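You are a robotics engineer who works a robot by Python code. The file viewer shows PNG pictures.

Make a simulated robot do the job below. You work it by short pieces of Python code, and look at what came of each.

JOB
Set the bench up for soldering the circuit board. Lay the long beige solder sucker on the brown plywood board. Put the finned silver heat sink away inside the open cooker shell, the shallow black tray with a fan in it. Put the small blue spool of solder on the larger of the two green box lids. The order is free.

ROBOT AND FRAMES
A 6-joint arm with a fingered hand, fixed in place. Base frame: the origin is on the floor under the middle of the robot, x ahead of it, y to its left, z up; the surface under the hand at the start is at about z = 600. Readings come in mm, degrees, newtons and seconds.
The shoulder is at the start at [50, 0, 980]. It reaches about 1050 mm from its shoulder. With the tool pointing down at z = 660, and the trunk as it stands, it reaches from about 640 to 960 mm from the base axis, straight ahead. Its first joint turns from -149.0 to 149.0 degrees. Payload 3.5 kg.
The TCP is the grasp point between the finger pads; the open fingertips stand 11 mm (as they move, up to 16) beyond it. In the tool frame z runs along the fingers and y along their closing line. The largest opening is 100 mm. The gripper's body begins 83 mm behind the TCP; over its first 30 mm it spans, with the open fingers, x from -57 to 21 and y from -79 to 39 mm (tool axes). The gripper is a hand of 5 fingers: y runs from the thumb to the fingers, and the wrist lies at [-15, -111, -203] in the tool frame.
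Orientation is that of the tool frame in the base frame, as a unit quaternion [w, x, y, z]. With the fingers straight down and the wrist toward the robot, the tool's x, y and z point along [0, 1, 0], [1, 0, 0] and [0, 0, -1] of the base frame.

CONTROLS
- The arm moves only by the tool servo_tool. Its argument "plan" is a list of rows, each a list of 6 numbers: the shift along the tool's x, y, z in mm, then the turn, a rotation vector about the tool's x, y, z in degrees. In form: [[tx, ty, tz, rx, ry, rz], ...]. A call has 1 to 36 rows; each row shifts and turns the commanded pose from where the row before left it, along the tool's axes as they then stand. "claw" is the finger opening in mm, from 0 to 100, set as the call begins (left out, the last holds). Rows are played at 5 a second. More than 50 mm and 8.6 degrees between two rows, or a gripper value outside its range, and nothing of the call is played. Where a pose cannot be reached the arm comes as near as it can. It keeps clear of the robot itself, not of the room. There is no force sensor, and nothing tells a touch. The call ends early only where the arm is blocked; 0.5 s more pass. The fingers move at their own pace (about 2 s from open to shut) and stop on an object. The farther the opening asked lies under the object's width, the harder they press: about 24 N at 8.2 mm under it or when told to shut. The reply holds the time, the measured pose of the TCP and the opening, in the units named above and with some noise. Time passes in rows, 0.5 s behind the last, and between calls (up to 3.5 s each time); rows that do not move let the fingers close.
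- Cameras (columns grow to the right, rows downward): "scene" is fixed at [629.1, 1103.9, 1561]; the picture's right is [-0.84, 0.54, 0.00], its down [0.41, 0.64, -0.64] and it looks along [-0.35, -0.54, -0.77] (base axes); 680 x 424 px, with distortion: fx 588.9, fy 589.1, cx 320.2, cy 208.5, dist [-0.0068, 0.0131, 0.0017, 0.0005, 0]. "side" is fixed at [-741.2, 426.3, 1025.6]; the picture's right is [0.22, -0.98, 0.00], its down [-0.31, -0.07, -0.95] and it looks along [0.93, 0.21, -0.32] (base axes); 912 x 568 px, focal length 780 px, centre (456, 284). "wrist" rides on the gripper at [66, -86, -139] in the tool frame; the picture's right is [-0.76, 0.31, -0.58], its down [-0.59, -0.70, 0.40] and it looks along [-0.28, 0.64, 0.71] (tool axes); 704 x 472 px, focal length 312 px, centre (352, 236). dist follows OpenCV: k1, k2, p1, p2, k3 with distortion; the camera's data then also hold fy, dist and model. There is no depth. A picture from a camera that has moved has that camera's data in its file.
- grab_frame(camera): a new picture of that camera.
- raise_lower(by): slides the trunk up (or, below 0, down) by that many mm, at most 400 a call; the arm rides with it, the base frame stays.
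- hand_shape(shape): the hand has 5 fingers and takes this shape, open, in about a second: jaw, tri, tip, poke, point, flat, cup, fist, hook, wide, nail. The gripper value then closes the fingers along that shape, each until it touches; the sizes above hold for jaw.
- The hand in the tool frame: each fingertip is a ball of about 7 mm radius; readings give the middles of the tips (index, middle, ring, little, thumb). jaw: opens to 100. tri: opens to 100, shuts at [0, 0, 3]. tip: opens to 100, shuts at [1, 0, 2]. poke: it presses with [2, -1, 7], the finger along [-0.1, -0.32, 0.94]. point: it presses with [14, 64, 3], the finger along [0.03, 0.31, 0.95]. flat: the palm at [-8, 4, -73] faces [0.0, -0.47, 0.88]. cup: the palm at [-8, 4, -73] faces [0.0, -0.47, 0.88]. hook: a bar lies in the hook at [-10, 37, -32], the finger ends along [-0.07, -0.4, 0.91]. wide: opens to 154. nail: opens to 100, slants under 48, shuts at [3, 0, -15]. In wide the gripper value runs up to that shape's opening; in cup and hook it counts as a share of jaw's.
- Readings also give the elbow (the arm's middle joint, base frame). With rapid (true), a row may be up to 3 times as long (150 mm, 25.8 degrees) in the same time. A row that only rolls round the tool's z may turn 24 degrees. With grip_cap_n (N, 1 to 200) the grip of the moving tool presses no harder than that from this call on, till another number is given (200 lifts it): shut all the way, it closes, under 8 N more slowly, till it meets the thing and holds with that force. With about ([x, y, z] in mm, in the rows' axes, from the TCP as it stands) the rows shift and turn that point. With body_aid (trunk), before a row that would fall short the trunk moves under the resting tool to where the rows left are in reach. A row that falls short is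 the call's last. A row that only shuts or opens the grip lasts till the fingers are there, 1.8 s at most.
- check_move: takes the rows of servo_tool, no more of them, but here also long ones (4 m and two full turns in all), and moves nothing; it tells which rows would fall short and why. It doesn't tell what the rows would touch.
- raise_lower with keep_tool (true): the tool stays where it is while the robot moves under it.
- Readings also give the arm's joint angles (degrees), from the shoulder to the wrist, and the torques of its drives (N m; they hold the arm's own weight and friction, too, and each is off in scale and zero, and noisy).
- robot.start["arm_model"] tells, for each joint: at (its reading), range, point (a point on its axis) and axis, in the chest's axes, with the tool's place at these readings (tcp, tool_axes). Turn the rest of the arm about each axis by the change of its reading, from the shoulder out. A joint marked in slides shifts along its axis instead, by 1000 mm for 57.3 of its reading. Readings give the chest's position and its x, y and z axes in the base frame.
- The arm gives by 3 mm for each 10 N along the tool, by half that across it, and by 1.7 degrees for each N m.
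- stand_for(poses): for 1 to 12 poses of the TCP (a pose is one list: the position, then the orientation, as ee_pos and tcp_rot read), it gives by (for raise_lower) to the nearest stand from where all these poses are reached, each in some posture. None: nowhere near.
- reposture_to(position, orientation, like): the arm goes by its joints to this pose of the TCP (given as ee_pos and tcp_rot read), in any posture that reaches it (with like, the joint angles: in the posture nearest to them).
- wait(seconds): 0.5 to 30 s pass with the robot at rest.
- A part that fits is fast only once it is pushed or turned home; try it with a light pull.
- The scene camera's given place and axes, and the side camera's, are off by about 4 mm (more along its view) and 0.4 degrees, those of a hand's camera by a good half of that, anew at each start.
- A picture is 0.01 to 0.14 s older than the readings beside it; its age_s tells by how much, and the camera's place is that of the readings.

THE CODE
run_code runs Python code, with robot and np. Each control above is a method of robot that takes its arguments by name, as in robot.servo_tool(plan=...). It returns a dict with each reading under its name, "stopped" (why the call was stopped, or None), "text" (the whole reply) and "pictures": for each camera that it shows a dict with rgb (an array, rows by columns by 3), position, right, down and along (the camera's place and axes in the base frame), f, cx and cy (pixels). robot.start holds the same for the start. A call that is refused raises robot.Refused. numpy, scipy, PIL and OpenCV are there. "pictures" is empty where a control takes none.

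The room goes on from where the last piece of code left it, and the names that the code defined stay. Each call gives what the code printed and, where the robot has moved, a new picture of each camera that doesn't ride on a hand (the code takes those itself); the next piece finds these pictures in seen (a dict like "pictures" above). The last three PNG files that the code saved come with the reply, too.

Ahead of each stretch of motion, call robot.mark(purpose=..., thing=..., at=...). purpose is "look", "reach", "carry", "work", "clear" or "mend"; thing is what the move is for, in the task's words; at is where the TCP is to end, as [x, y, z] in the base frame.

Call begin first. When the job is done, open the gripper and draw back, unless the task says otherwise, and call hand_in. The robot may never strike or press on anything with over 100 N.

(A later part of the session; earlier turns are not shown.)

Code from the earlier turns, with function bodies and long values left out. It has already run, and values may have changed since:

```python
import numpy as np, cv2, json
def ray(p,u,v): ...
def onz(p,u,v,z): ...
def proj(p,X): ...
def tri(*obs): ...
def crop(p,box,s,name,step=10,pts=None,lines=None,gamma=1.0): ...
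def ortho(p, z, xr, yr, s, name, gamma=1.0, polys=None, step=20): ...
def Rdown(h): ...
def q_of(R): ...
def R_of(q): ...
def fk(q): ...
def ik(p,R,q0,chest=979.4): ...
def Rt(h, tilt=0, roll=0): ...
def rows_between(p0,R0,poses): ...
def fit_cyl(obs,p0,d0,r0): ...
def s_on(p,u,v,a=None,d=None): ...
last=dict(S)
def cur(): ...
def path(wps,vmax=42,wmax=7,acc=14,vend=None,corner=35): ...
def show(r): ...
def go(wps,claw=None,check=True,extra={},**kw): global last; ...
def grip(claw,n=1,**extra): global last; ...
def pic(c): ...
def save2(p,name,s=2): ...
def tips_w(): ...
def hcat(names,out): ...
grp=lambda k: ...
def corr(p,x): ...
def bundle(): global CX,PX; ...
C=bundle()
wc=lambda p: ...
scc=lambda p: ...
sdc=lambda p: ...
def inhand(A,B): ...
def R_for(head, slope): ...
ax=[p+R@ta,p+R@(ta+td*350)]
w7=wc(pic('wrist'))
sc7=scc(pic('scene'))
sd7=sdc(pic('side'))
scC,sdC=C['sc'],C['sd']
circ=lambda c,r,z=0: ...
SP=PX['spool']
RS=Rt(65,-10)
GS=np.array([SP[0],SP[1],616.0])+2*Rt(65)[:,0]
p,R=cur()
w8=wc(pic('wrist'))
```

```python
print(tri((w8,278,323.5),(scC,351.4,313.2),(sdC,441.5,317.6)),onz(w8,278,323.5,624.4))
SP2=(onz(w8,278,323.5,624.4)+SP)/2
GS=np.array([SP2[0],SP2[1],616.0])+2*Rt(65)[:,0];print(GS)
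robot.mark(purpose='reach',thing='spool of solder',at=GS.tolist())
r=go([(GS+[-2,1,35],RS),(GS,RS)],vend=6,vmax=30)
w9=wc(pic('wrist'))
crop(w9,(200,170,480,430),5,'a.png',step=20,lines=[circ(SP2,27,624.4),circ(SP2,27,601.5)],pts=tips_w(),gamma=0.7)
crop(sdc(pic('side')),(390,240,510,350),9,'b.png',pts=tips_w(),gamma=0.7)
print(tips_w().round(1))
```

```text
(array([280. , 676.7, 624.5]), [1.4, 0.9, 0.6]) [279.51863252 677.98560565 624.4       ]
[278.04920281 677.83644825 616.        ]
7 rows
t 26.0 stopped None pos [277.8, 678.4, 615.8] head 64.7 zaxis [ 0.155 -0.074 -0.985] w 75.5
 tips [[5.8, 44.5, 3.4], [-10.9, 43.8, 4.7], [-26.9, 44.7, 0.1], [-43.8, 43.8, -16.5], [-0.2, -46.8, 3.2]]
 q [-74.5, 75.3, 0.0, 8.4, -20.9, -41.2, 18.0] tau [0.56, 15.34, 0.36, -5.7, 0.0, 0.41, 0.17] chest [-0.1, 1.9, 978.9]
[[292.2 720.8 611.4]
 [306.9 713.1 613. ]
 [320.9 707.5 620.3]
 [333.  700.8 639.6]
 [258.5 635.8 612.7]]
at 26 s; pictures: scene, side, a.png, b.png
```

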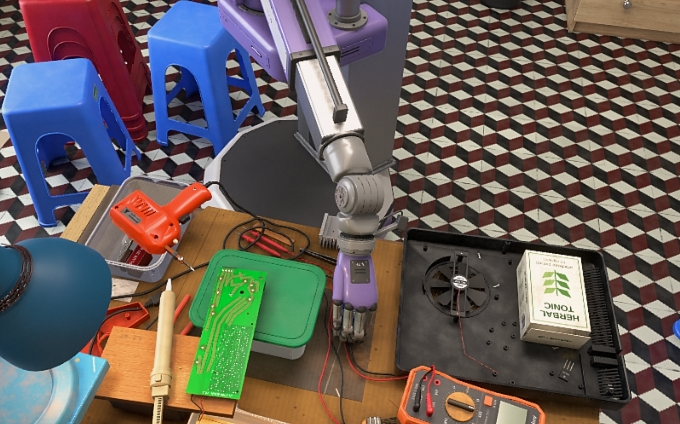

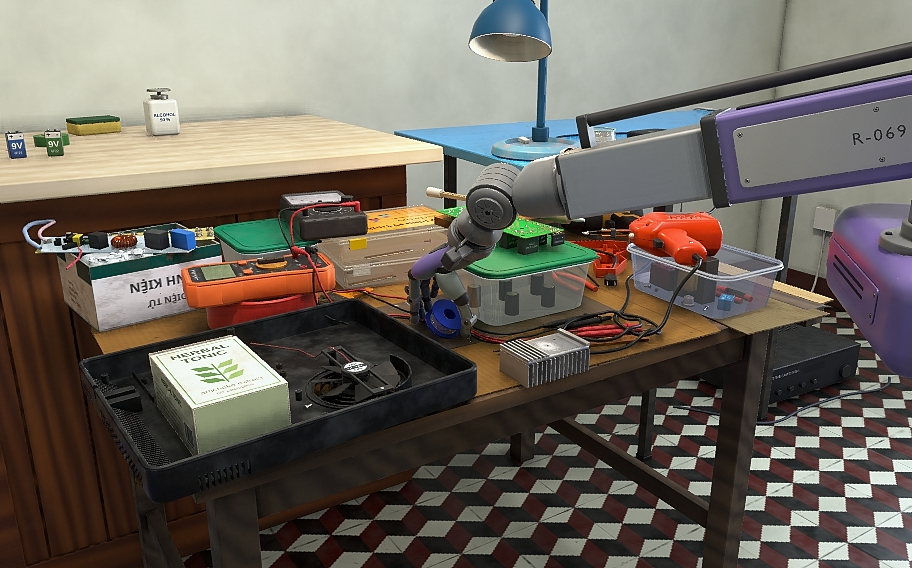

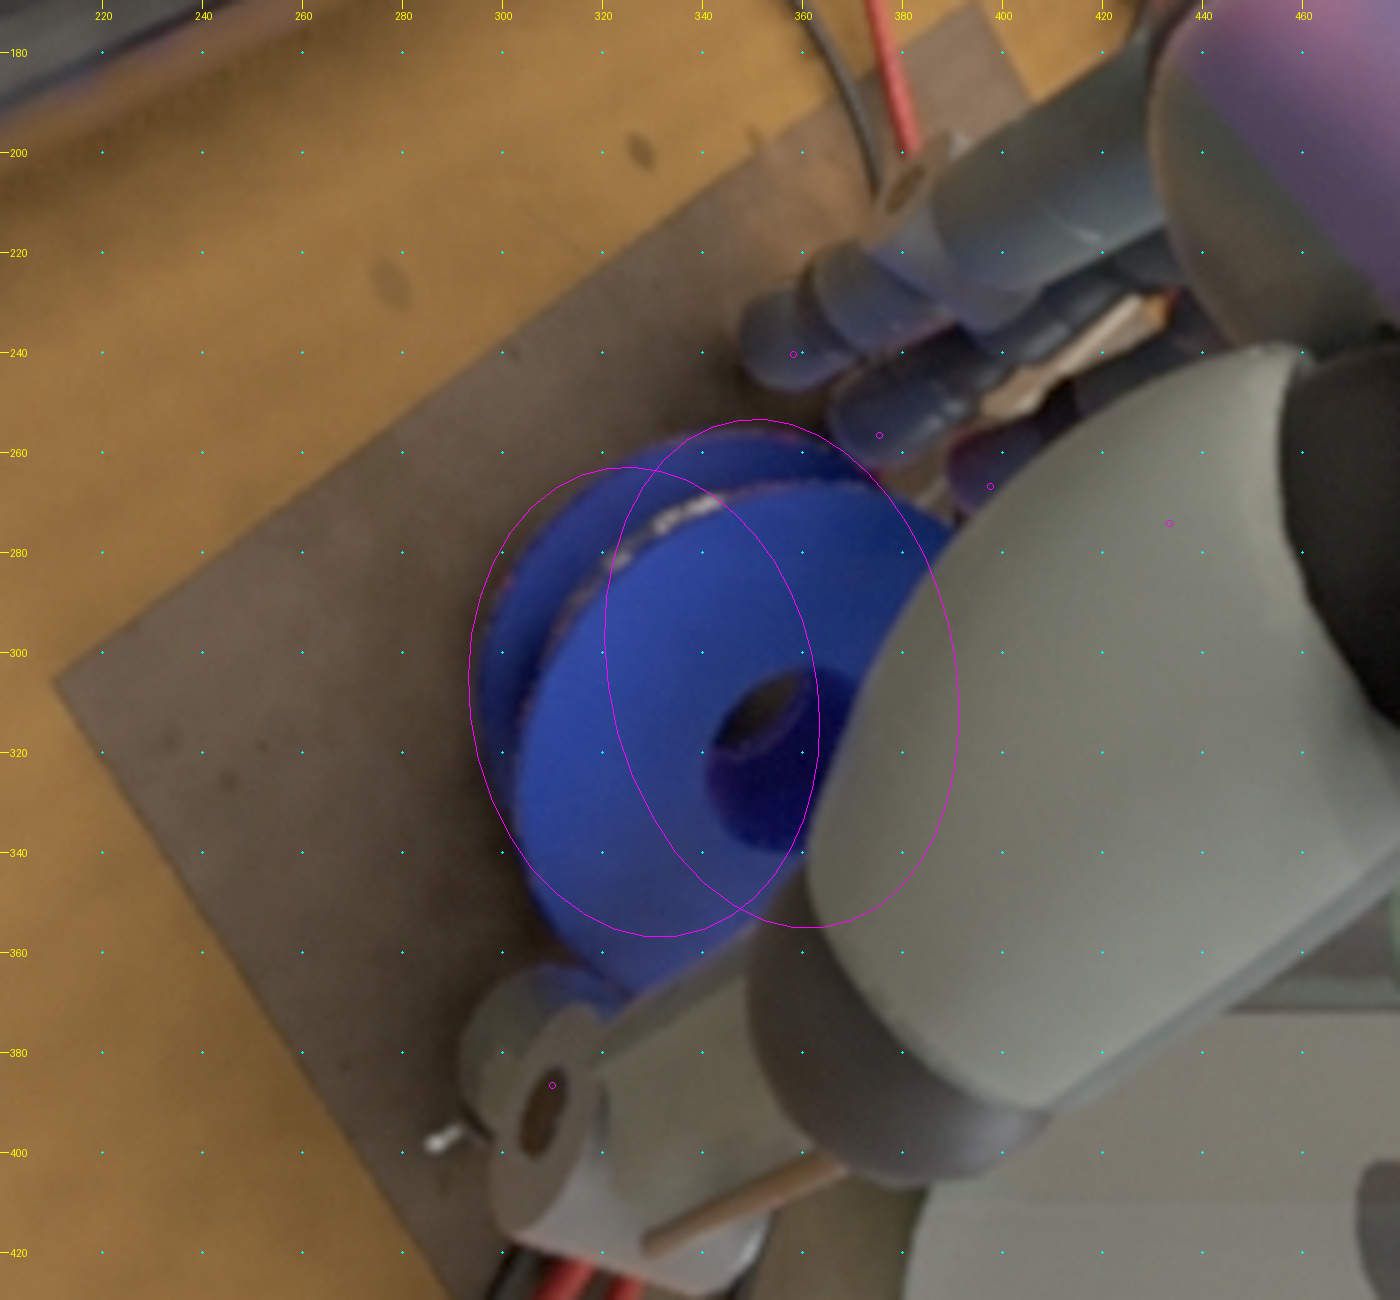

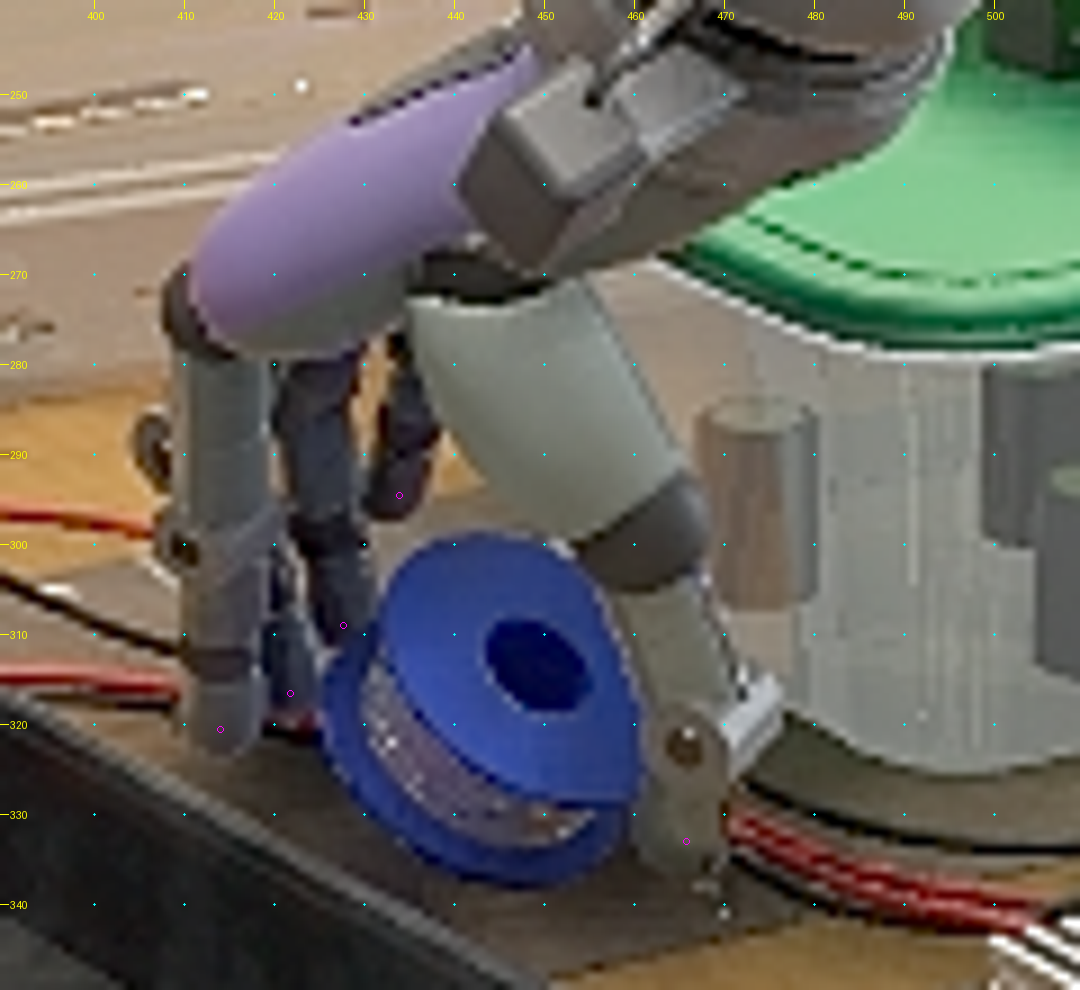

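```python
print('strand end',tri((w8,234,390),(scC,349,291),(sdC,466,328.3)),'root',tri((w8,262,368),(scC,345,301.5)))
p,R=cur()
robot.mark(purpose='mend',thing='spool of solder',at=(p+[0,0,28]).tolist())
r=go([(p+[0,0,28],RS)],vmax=4,wmax=1,acc=4)
w10=wc(pic('wrist'));sd10=sdc(pic('side'))
crop(w10,(200,170,480,450),5,'a.png',step=20,lines=[circ(SP2,27,624.4),circ(SP2,27,601.5)],pts=tips_w(),gamma=0.7)
crop(sd10,(390,240,510,350),9,'b.png',pts=tips_w(),gamma=0.7,lines=[circ(SP2,27,624.4),circ(SP2,27,601.5)])
```

```text
strand end (array([255.5, 634.3, 621.1]), [0.9, 1.3, 0.4]) root (array([274.1, 647.5, 619.4]), [0.7, 0.7])
8 rows
t 28.0 stopped None pos [280.0, 678.3, 644.5] head 65.3 zaxis [ 0.159 -0.067 -0.985] w 74.5
 tips [[5.8, 44.5, 3.4], [-10.9, 43.8, 4.7], [-26.9, 44.7, 0.1], [-43.8, 43.8, -16.5], [0.3, -43.9, 2.4]]
 q [-74.4, 77.6, 0.0, 8.0, -20.0, -42.8, 16.3] tau [0.24, 17.2, 0.45, -6.01, 0.0, 0.6, 0.27] chest [-0.0, 2.1, 978.9]
at 28 s; pictures: scene, side, a.png, b.png
```

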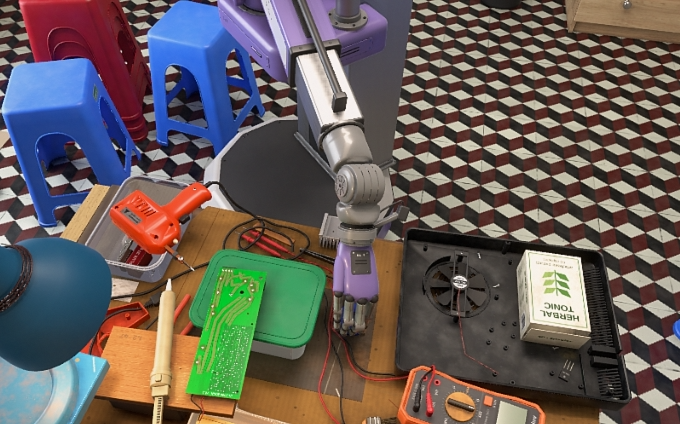

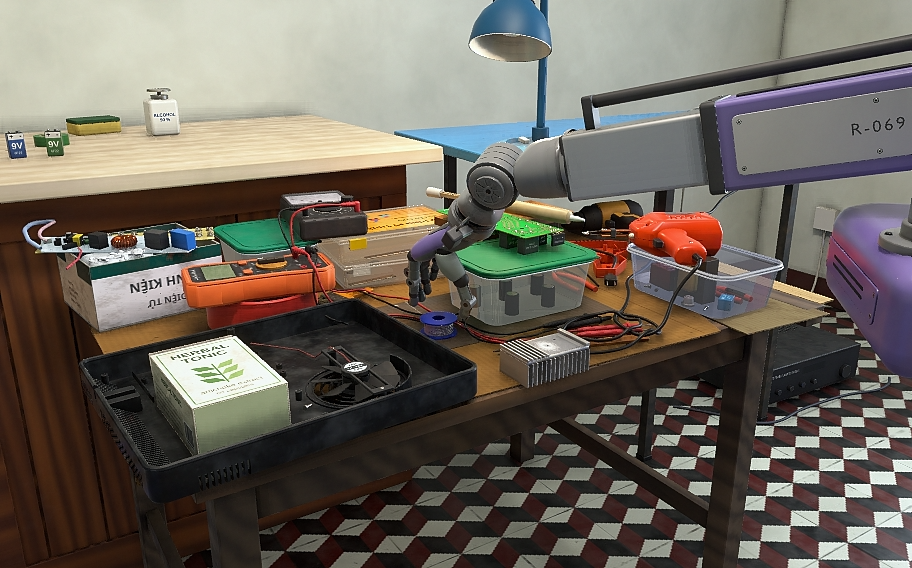

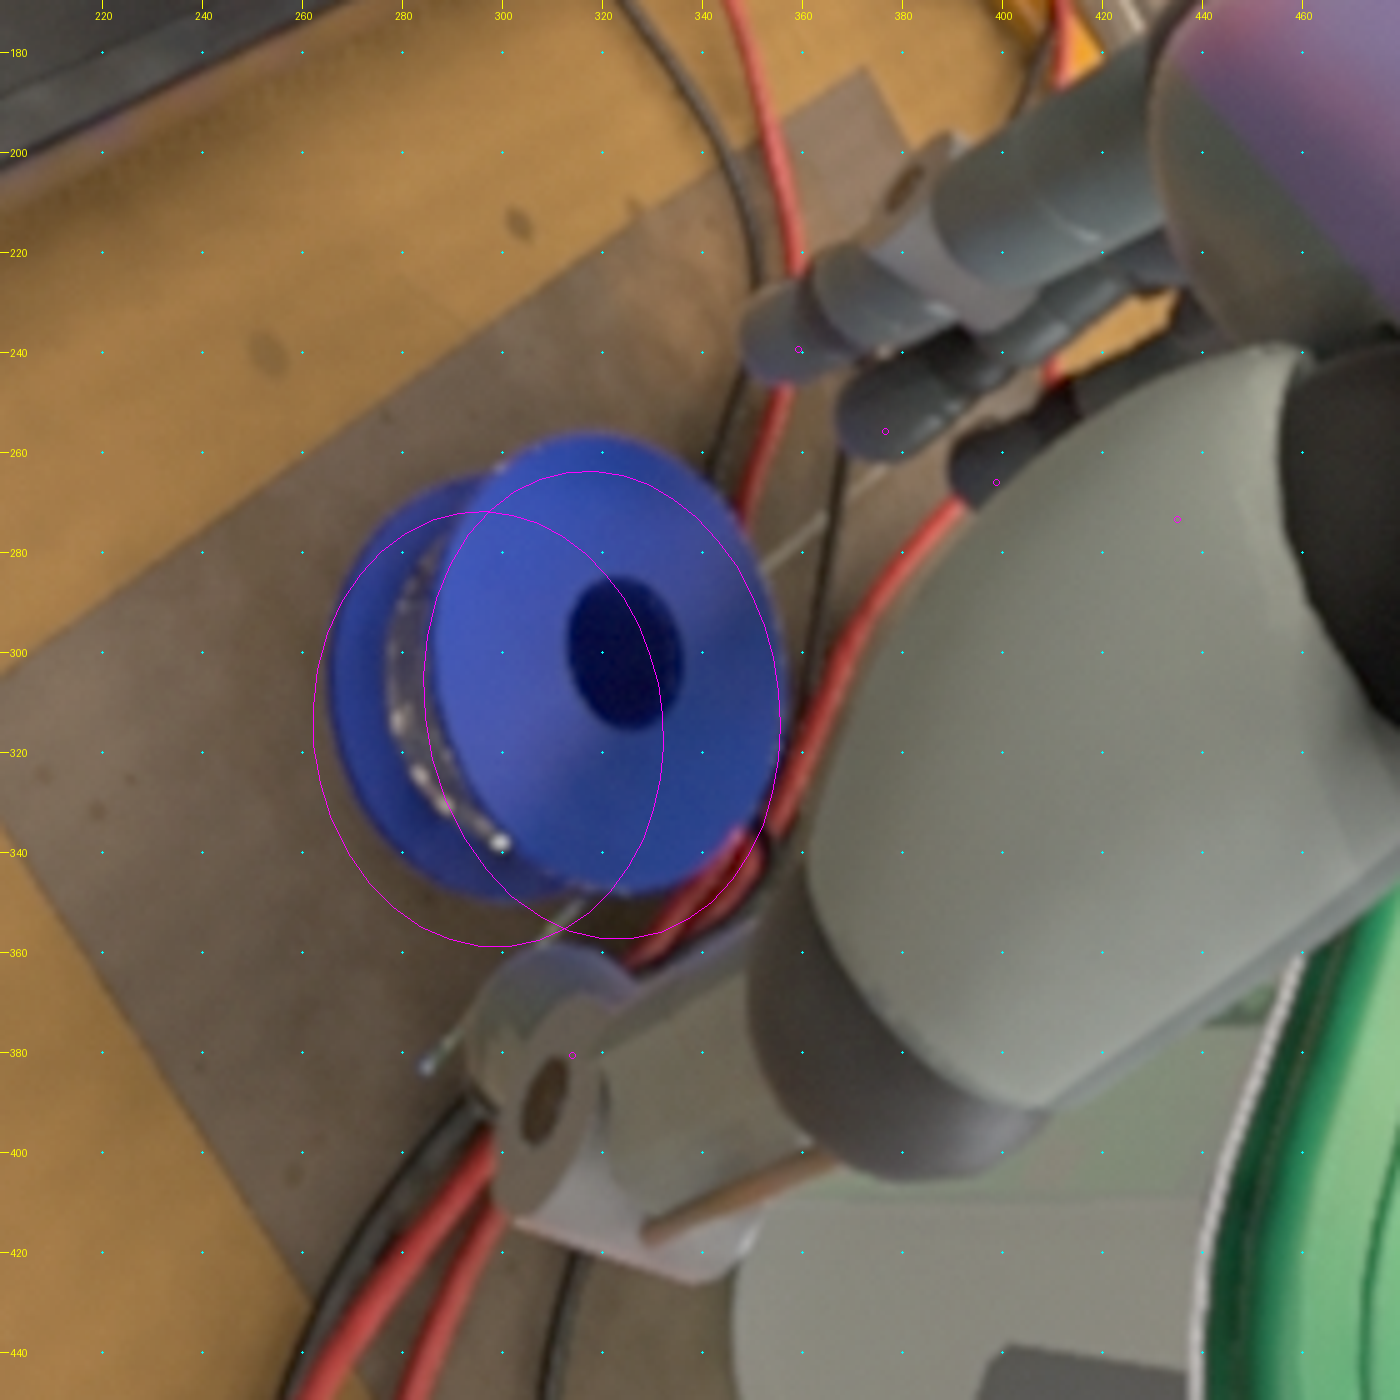

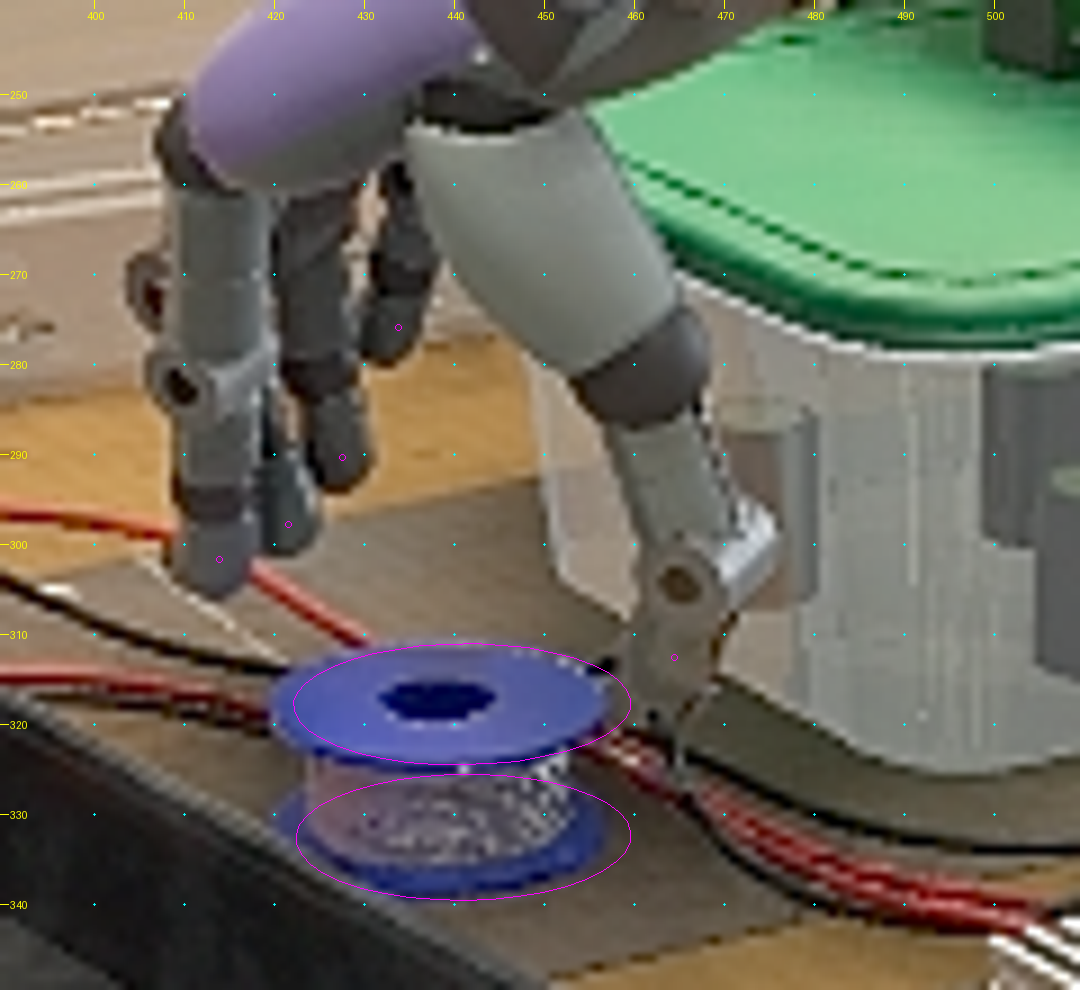

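```python
print(tri((w10,324.5,300),(sd10,438.2,317.3)),onz(w10,324.5,300,624.4))
SP3=onz(w10,324.5,300,624.4)
se=onz(w10,285,383,621);sr=onz(w10,316,350,619.5);print('strand',se,sr,tri((w10,285,383),(sd10,465.3,327)))
def segd(p,a,b):
    t=np.clip((p-a)@(b-a)/((b-a)@(b-a)),0,1);return np.linalg.norm(p-a-t*(b-a))
for h in (25,30,35,40,45):
    R=Rt(h,-15);G=np.array([SP3[0],SP3[1],616.5])+2*Rt(h)[:,0]
    ds=[segd((G+R@[0,-y,3])[:2],se[:2],sr[:2]) for y in (44,38,32)]
    lid=lambda X:((X[1]-X[0]-317)/1.414).round()
    pts=[G+R@np.array(q) for q in ([-44,44,-16],[-47,52,-45],[-50,25,-75],[-50,0,-95])]
    print(h,np.round(ds),[(lid(X),X[2].round()) for X in pts],'tips',[(G+R@np.array(t)).round().tolist() for t in last['fingertips']],ik(G,R,last['joint angles'])[1])
```

```text
(array([280.6, 681.6, 624.3]), [0.5, 0.5]) [280.42911629 682.01882837 624.4       ]
strand [259.88581711 637.12466045 621.        ] [279.77464128 654.06090313 619.5       ] (array([260. , 636.9, 620.9]), [0.2, 0.2])
25 [34. 32. 31.] [(np.float64(11.0), np.float64(643.0)), (np.float64(12.0), np.float64(672.0)), (np.float64(26.0), np.float64(702.0)), (np.float64(39.0), np.float64(721.0))] tips [[318.0, 707.0, 612.0], [324.0, 692.0, 615.0], [331.0, 679.0, 623.0], [335.0, 668.0, 644.0], [240.0, 665.0, 614.0]] True
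30 [30. 29. 28.] [(np.float64(13.0), np.float64(643.0)), (np.float64(16.0), np.float64(672.0)), (np.float64(27.0), np.float64(702.0)), (np.float64(39.0), np.float64(721.0))] tips [[316.0, 710.0, 612.0], [323.0, 695.0, 615.0], [331.0, 684.0, 623.0], [336.0, 673.0, 644.0], [242.0, 662.0, 614.0]] True
35 [26. 26. 25.] [(np.float64(16.0), np.float64(643.0)), (np.float64(20.0), np.float64(672.0)), (np.float64(29.0), np.float64(702.0)), (np.float64(38.0), np.float64(721.0))] tips [[313.0, 713.0, 612.0], [322.0, 699.0, 615.0], [331.0, 688.0, 623.0], [337.0, 678.0, 644.0], [244.0, 658.0, 614.0]] True
40 [22. 22. 22.] [(np.float64(20.0), np.float64(643.0)), (np.float64(24.0), np.float64(672.0)), (np.float64(31.0), np.float64(702.0)), (np.float64(38.0), np.float64(721.0))] tips [[310.0, 716.0, 612.0], [320.0, 703.0, 615.0], [330.0, 692.0, 623.0], [337.0, 683.0, 644.0], [246.0, 655.0, 614.0]] True
45 [19. 19. 20.] [(np.float64(23.0), np.float64(643.0)), (np.float64(28.0), np.float64(672.0)), (np.float64(33.0), np.float64(702.0)), (np.float64(38.0), np.float64(721.0))] tips [[307.0, 718.0, 612.0], [318.0, 706.0, 615.0], [329.0, 697.0, 623.0], [337.0, 688.0, 644.0], [248.0, 652.0, 614.0]] True
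at 28 s; pictures: none, as the robot has not moved
```

```python
RS=Rt(40,-14);GS=np.array([SP3[0],SP3[1],616.5])+2*Rt(40)[:,0]
robot.mark(purpose='mend',thing='spool of solder',at=GS.tolist())
r=go([(GS+[0,0,22],RS),(GS,RS)],vmax=20,wmax=6,acc=10,vend=5,corner=10)
w11=wc(pic('wrist'));sd11=sdc(pic('side'))
crop(w11,(200,170,480,450),5,'a.png',step=20,lines=[circ(SP3,27,624.4),circ(SP3,27,601.5)],pts=tips_w(),gamma=0.7)
crop(sd11,(390,240,510,350),9,'b.png',pts=tips_w(),gamma=0.7,lines=[circ(SP3,27,624.4),circ(SP3,27,601.5)])
p,R=cur();print(R.T@(np.array([SP3[0],SP3[1],613])-p))
```

```text
9 rows
t 30.1 stopped None pos [275.6, 683.3, 616.6] head 40.2 zaxis [ 0.159 -0.185 -0.97 ] w 74.5
 tips [[5.8, 44.5, 3.4], [-10.9, 43.8, 4.7], [-26.9, 44.7, 0.1], [-43.8, 43.8, -16.5], [0.3, -43.9, 2.4]]
 q [-79.4, 76.0, 0.0, 10.7, -38.7, -58.4, 50.1] tau [-0.08, 17.01, 0.16, -6.37, -0.4, 0.29, 0.27] chest [-0.0, 2.2, 978.9]
[-3.09027843  2.85573754  4.49629928]
at 30 s; pictures: scene, side, a.png, b.png
```

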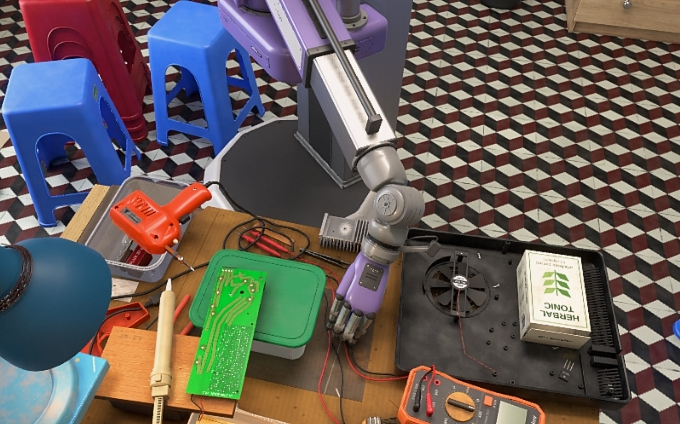

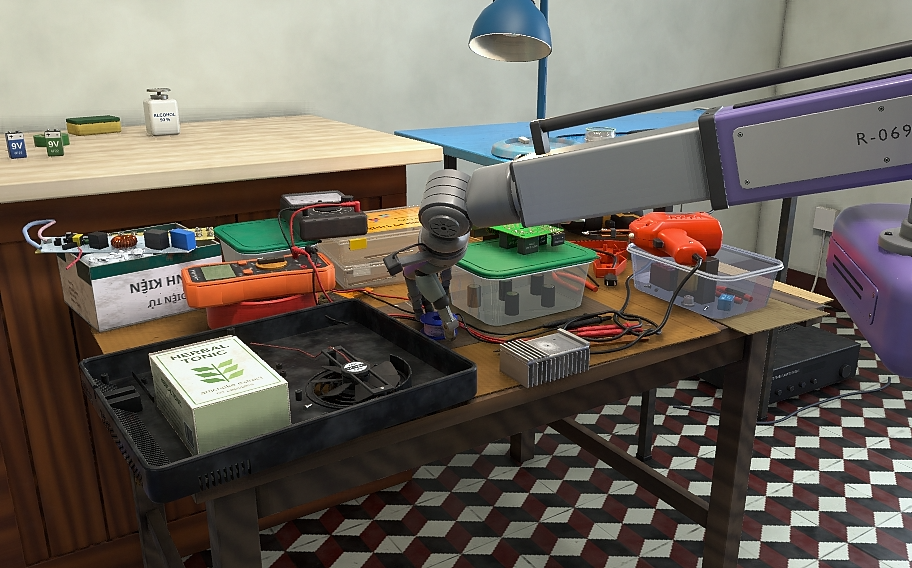

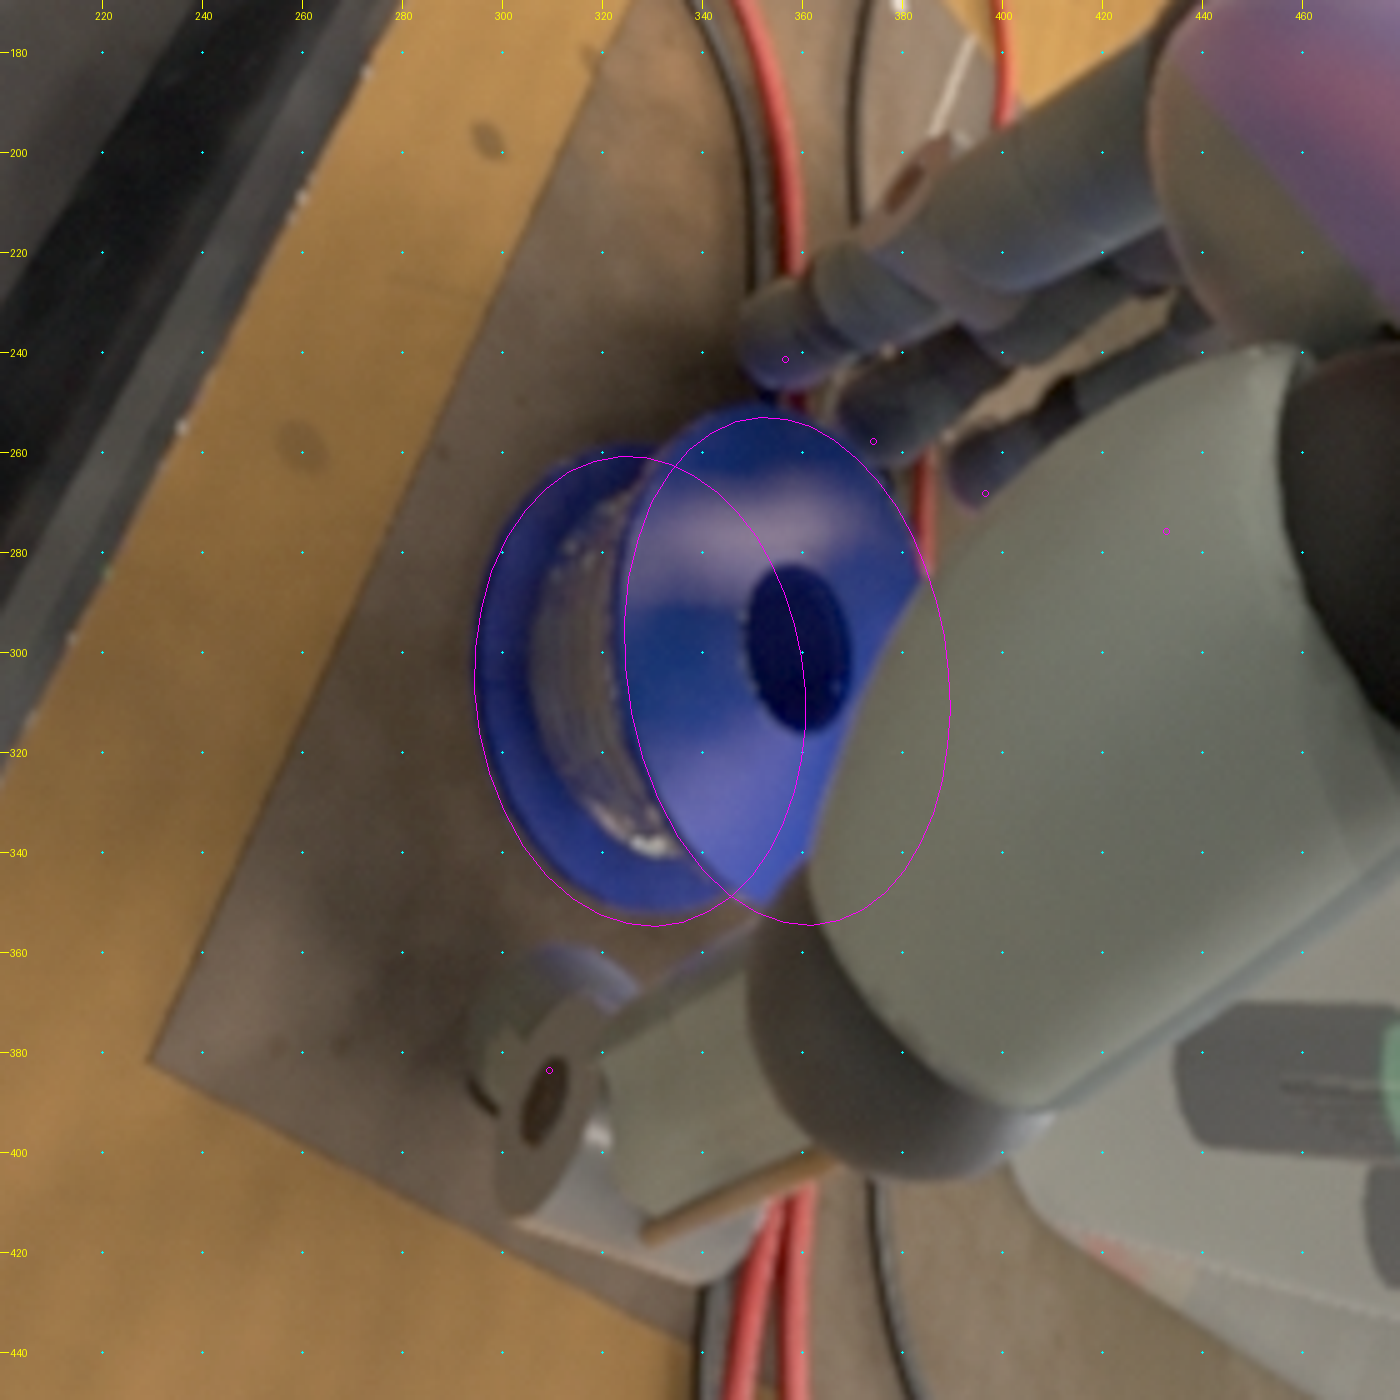

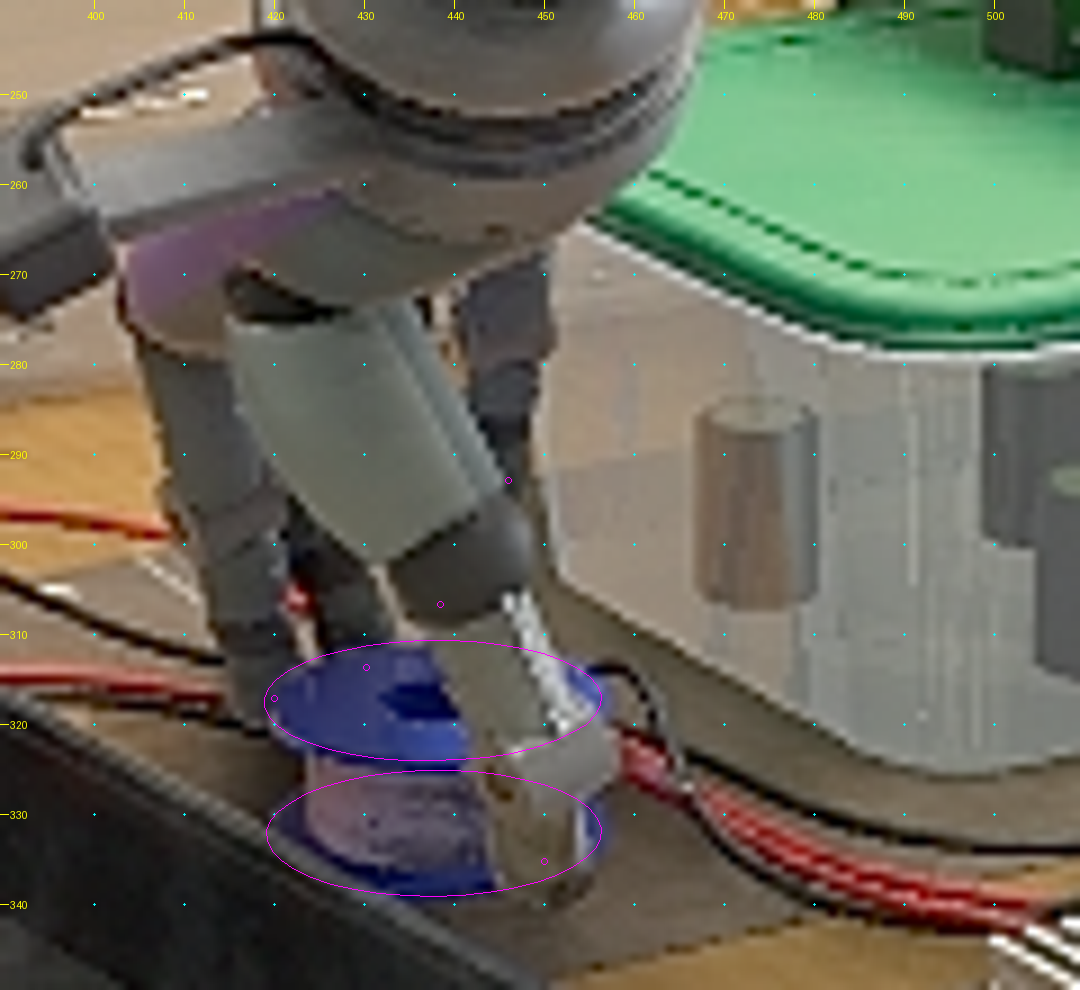

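```python
robot.mark(purpose='reach',thing='spool of solder',at=GS.tolist())
r=grip(30,grip_cap_n=12)
w12=wc(pic('wrist'));sd12=sdc(pic('side'))
crop(w12,(200,170,480,450),5,'a.png',step=20,lines=[circ(SP3,27,624.4),circ(SP3,27,601.5)],pts=tips_w(),gamma=0.7)
crop(sd12,(390,240,510,350),9,'b.png',pts=tips_w(),gamma=0.7,lines=[circ(SP3,27,624.4),circ(SP3,27,601.5)])
```

```text
t 31.6 stopped None pos [275.7, 683.4, 617.1] head 40.2 zaxis [ 0.159 -0.185 -0.97 ] w 42.1
 tips [[5.7, 25.9, 4.1], [-11.7, 28.4, 3.4], [-27.2, 22.3, 0.2], [-41.9, 22.6, -10.7], [0.0, -33.3, 2.3]]
 q [-79.4, 76.0, 0.0, 10.7, -38.6, -58.4, 50.1] tau [0.72, 16.04, 0.41, -6.47, -0.31, -0.01, 0.17] chest [-0.1, 2.1, 978.9]
at 32 s; pictures: scene, side, a.png, b.png
```

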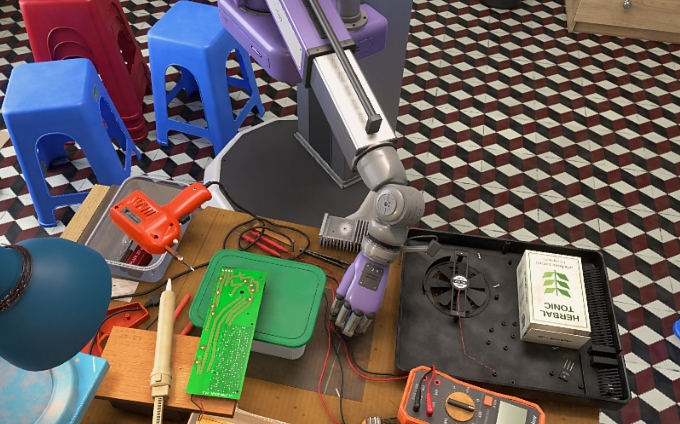

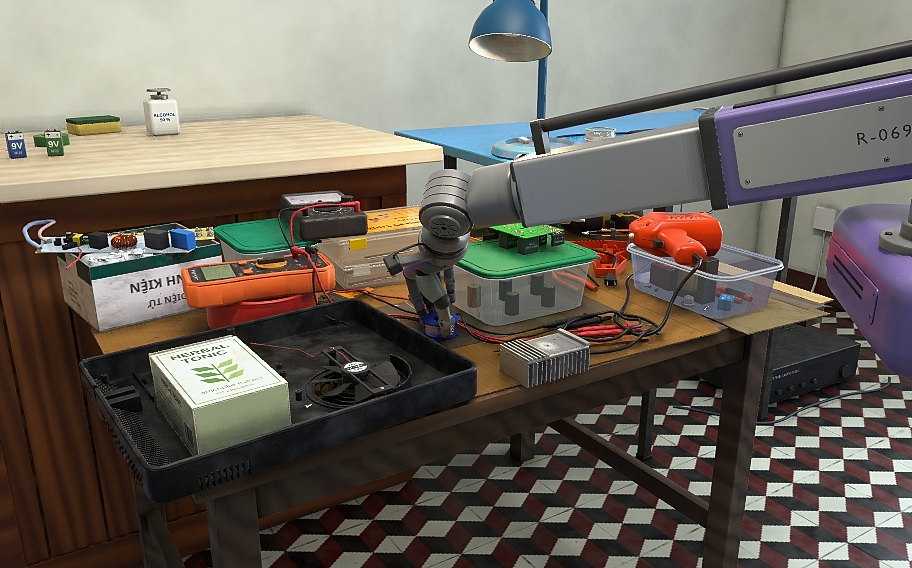

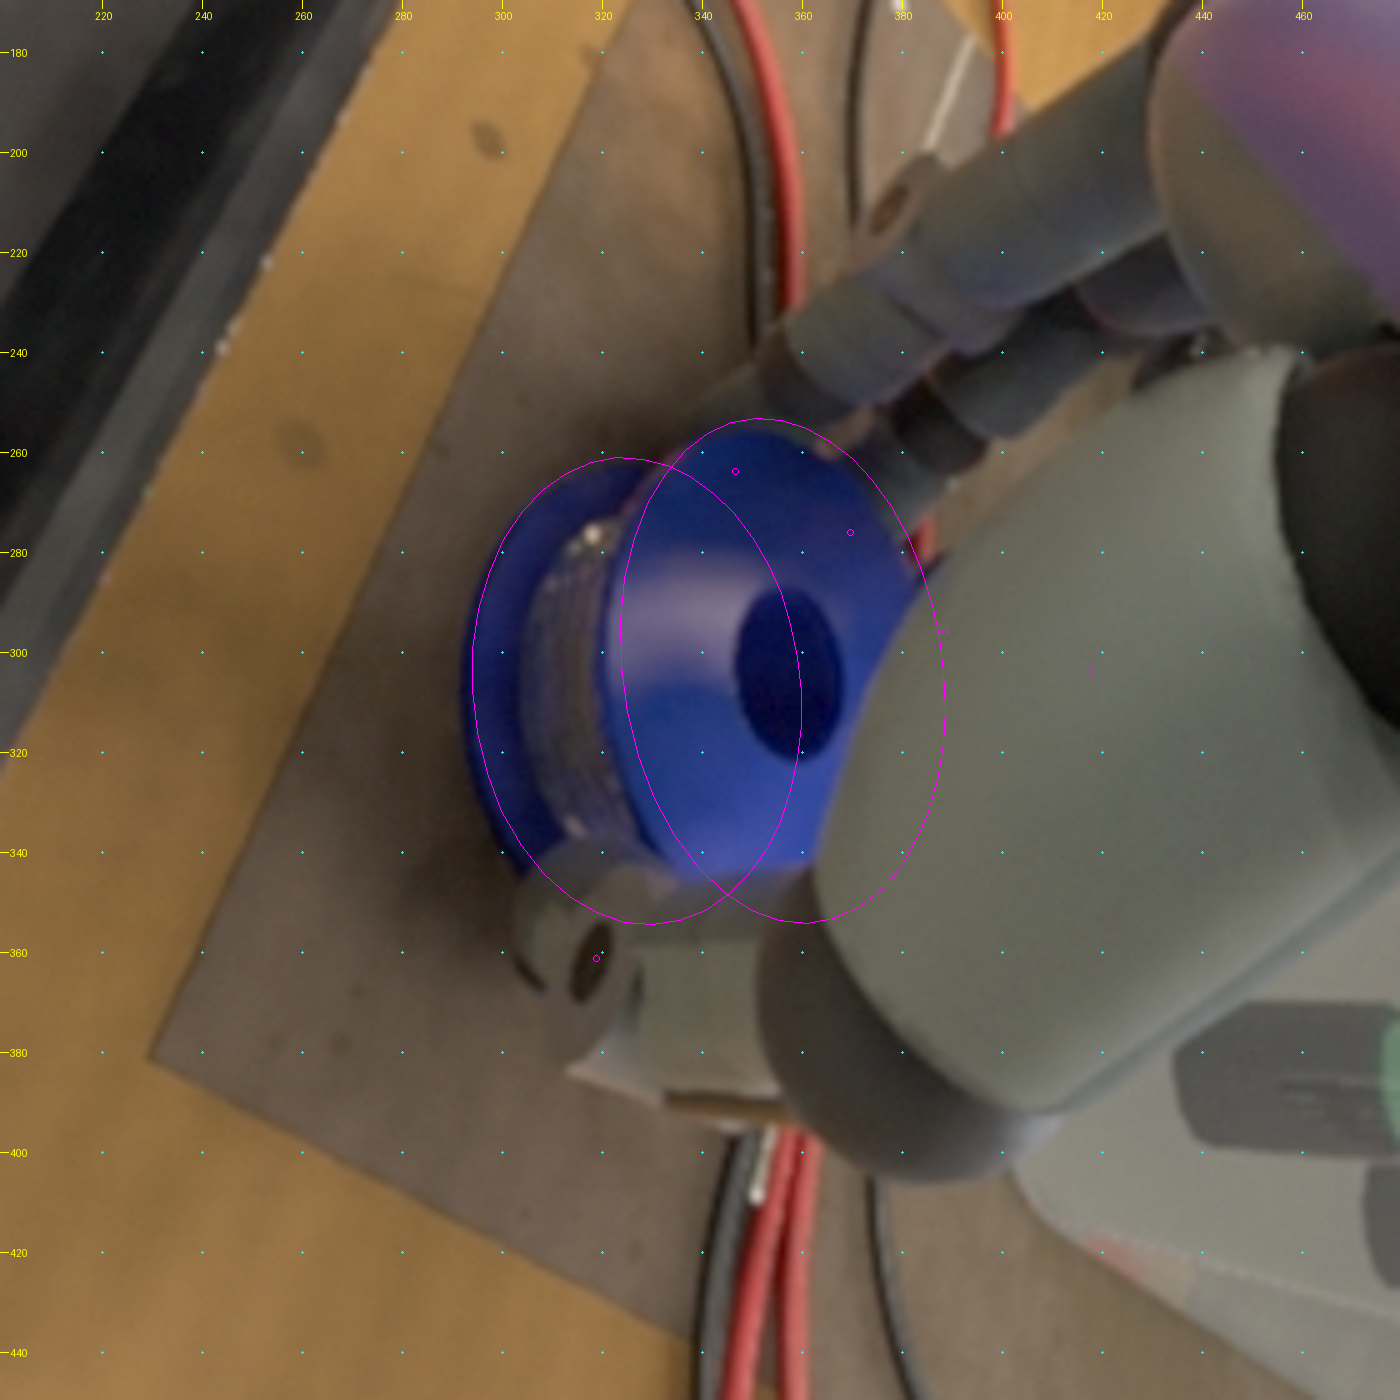

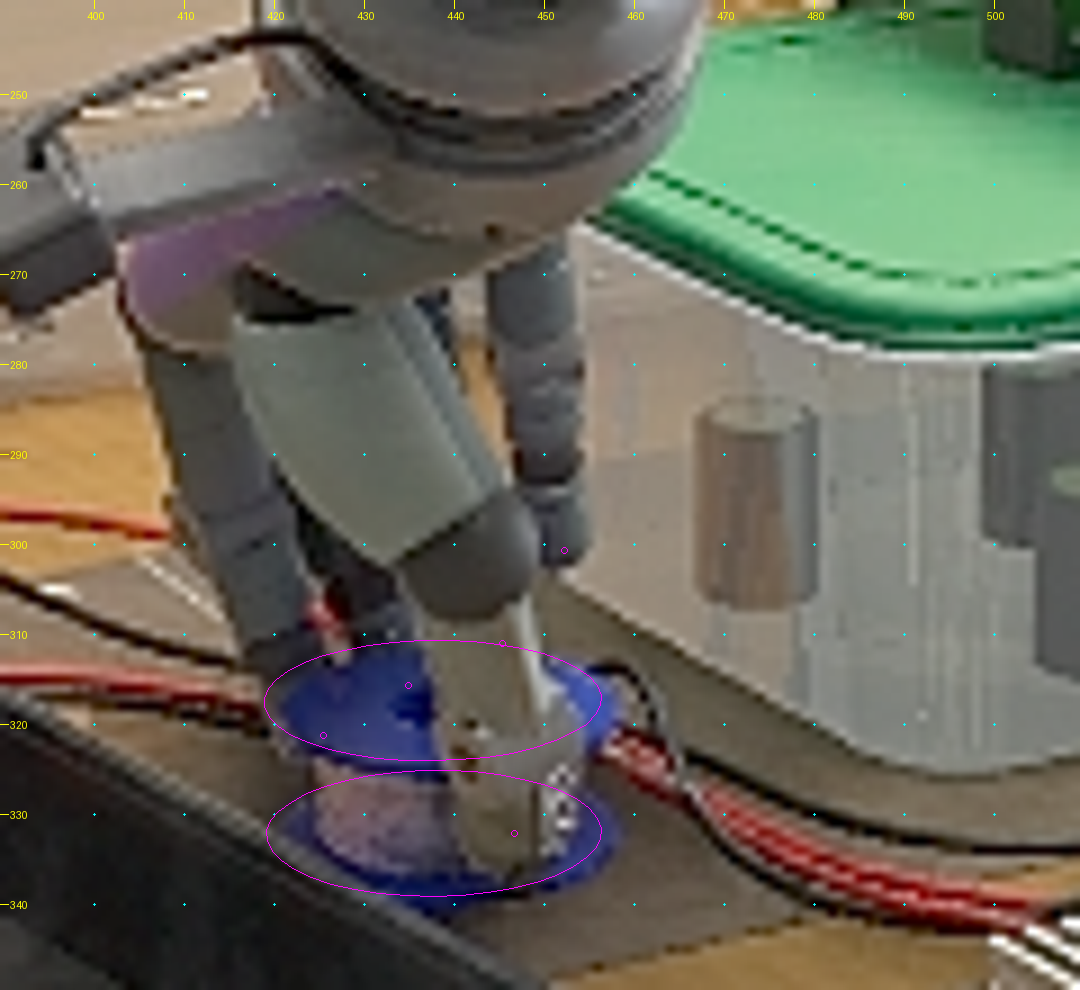

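```python
p,R=cur()
SP4=onz(w12,357.5,304.5,624.4);se=onz(w12,351,409,621);print(SP4,se)
sp_t=R.T@(np.array([SP4[0],SP4[1],601.5])-p);se_t=R.T@(se-p);print(sp_t,se_t)
for z in (688,690,692):
    print(z,'dash y-x:',[ [round(float(np.diff(onz(c,u,v,z)[:2])[0]),1) for u,v in L] for c,L in [(scC,[(317.3,288),(309.8,318)]),(sdC,[(460,258.5),(480,267)]),(w8,[(380.5,460),(381,435)])]])
crop(w8,(340,380,520,472),7,'a.png')
RL=Rt(60,-14);ZL=690.0
PLs=np.array([367,624,ZL])-RL@sp_t;print(PLs,ik(PLs,RL,last['joint angles']))
pcbgap=lambda X:round(float(-(X[0]-392.7)*.771+(X[1]-574.7)*.637))
print('strand',PLs+RL@se_t,pcbgap(PLs+RL@se_t),[(pcbgap(PLs+RL@np.array(t)),round((PLs+RL@np.array(t))[2])) for t in last['fingertips']])
```

```text
[278.09372519 680.98365282 624.4       ] [257.6994797  635.16913115 621.        ]
[ 0.52281947  0.24076398 15.95610687] [-25.43744962 -44.86743522   2.3010551 ]
688 dash y-x: [[306.4, 307.0], [300.3, 298.4], [284.5, 295.5]]
690 dash y-x: [[306.7, 307.4], [305.4, 303.5], [287.4, 298.3]]
692 dash y-x: [[307.1, 307.8], [310.5, 308.6], [290.3, 301.0]]
[363.97597156 625.46791334 705.60862378] (array([-67.2,  82.8,   0. ,   6.7, -21. , -48.4,  11.7]), np.True_)
strand [363.39945712 573.9923125  709.52979588] 22 [(63, 700), (47, 705), (32, 712), (21, 726), (48, 703)]
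at 32 s; pictures: a.png
```

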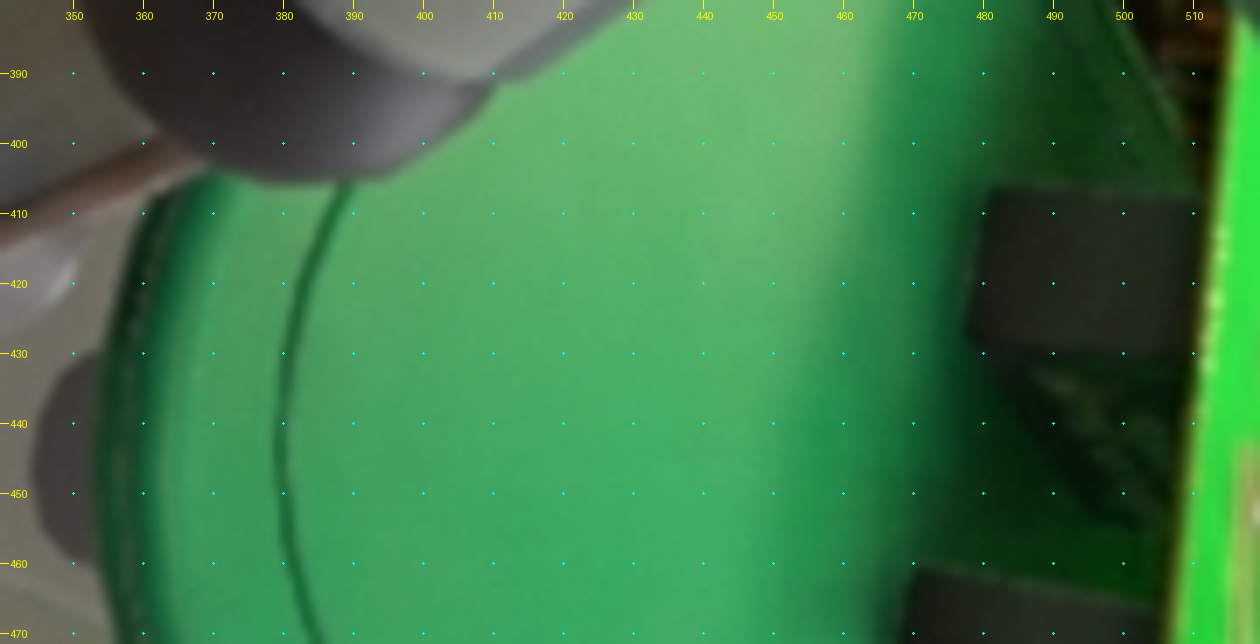

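```python
PLs[2]=690.5+15.6
robot.mark(purpose='carry',thing='spool of solder',at=PLs.tolist())
r=go([([p[0],p[1],740],RS),(PLs+[-8,6,38],RL),(PLs+[0,0,16],RL)],vmax=34,acc=10,vend=7,corner=30)
w13=wc(pic('wrist'));sd13=sdc(pic('side'))
p,R=cur();c=p+R@sp_t;print(c)
crop(w13,(200,130,560,450),4,'a.png',step=20,lines=[circ(c,27,c[2]+23),circ(c,27,c[2])],pts=tips_w(),gamma=0.7)
crop(sd13,(430,190,570,290),9,'b.png',pts=tips_w(),gamma=0.7,lines=[circ(c,27,c[2]+23),circ(c,27,c[2])])
```

```text
12 rows
t 34.5 stopped None pos [364.6, 624.5, 721.2] head 60.0 zaxis [ 0.211 -0.125 -0.969] w 40.5
 tips [[5.7, 25.9, 4.1], [-11.2, 27.1, 3.7], [-28.0, 20.4, 0.7], [-42.4, 21.4, -10.3], [0.7, -33.0, 2.8]]
 q [-67.2, 84.5, 0.0, 6.5, -20.5, -49.9, 11.0] tau [-0.16, 16.71, 0.43, -3.18, -0.17, 0.84, 0.27] chest [0.2, 2.1, 978.9]
[367.65225581 622.97527329 705.60232079]
at 35 s; pictures: scene, side, a.png, b.png
```

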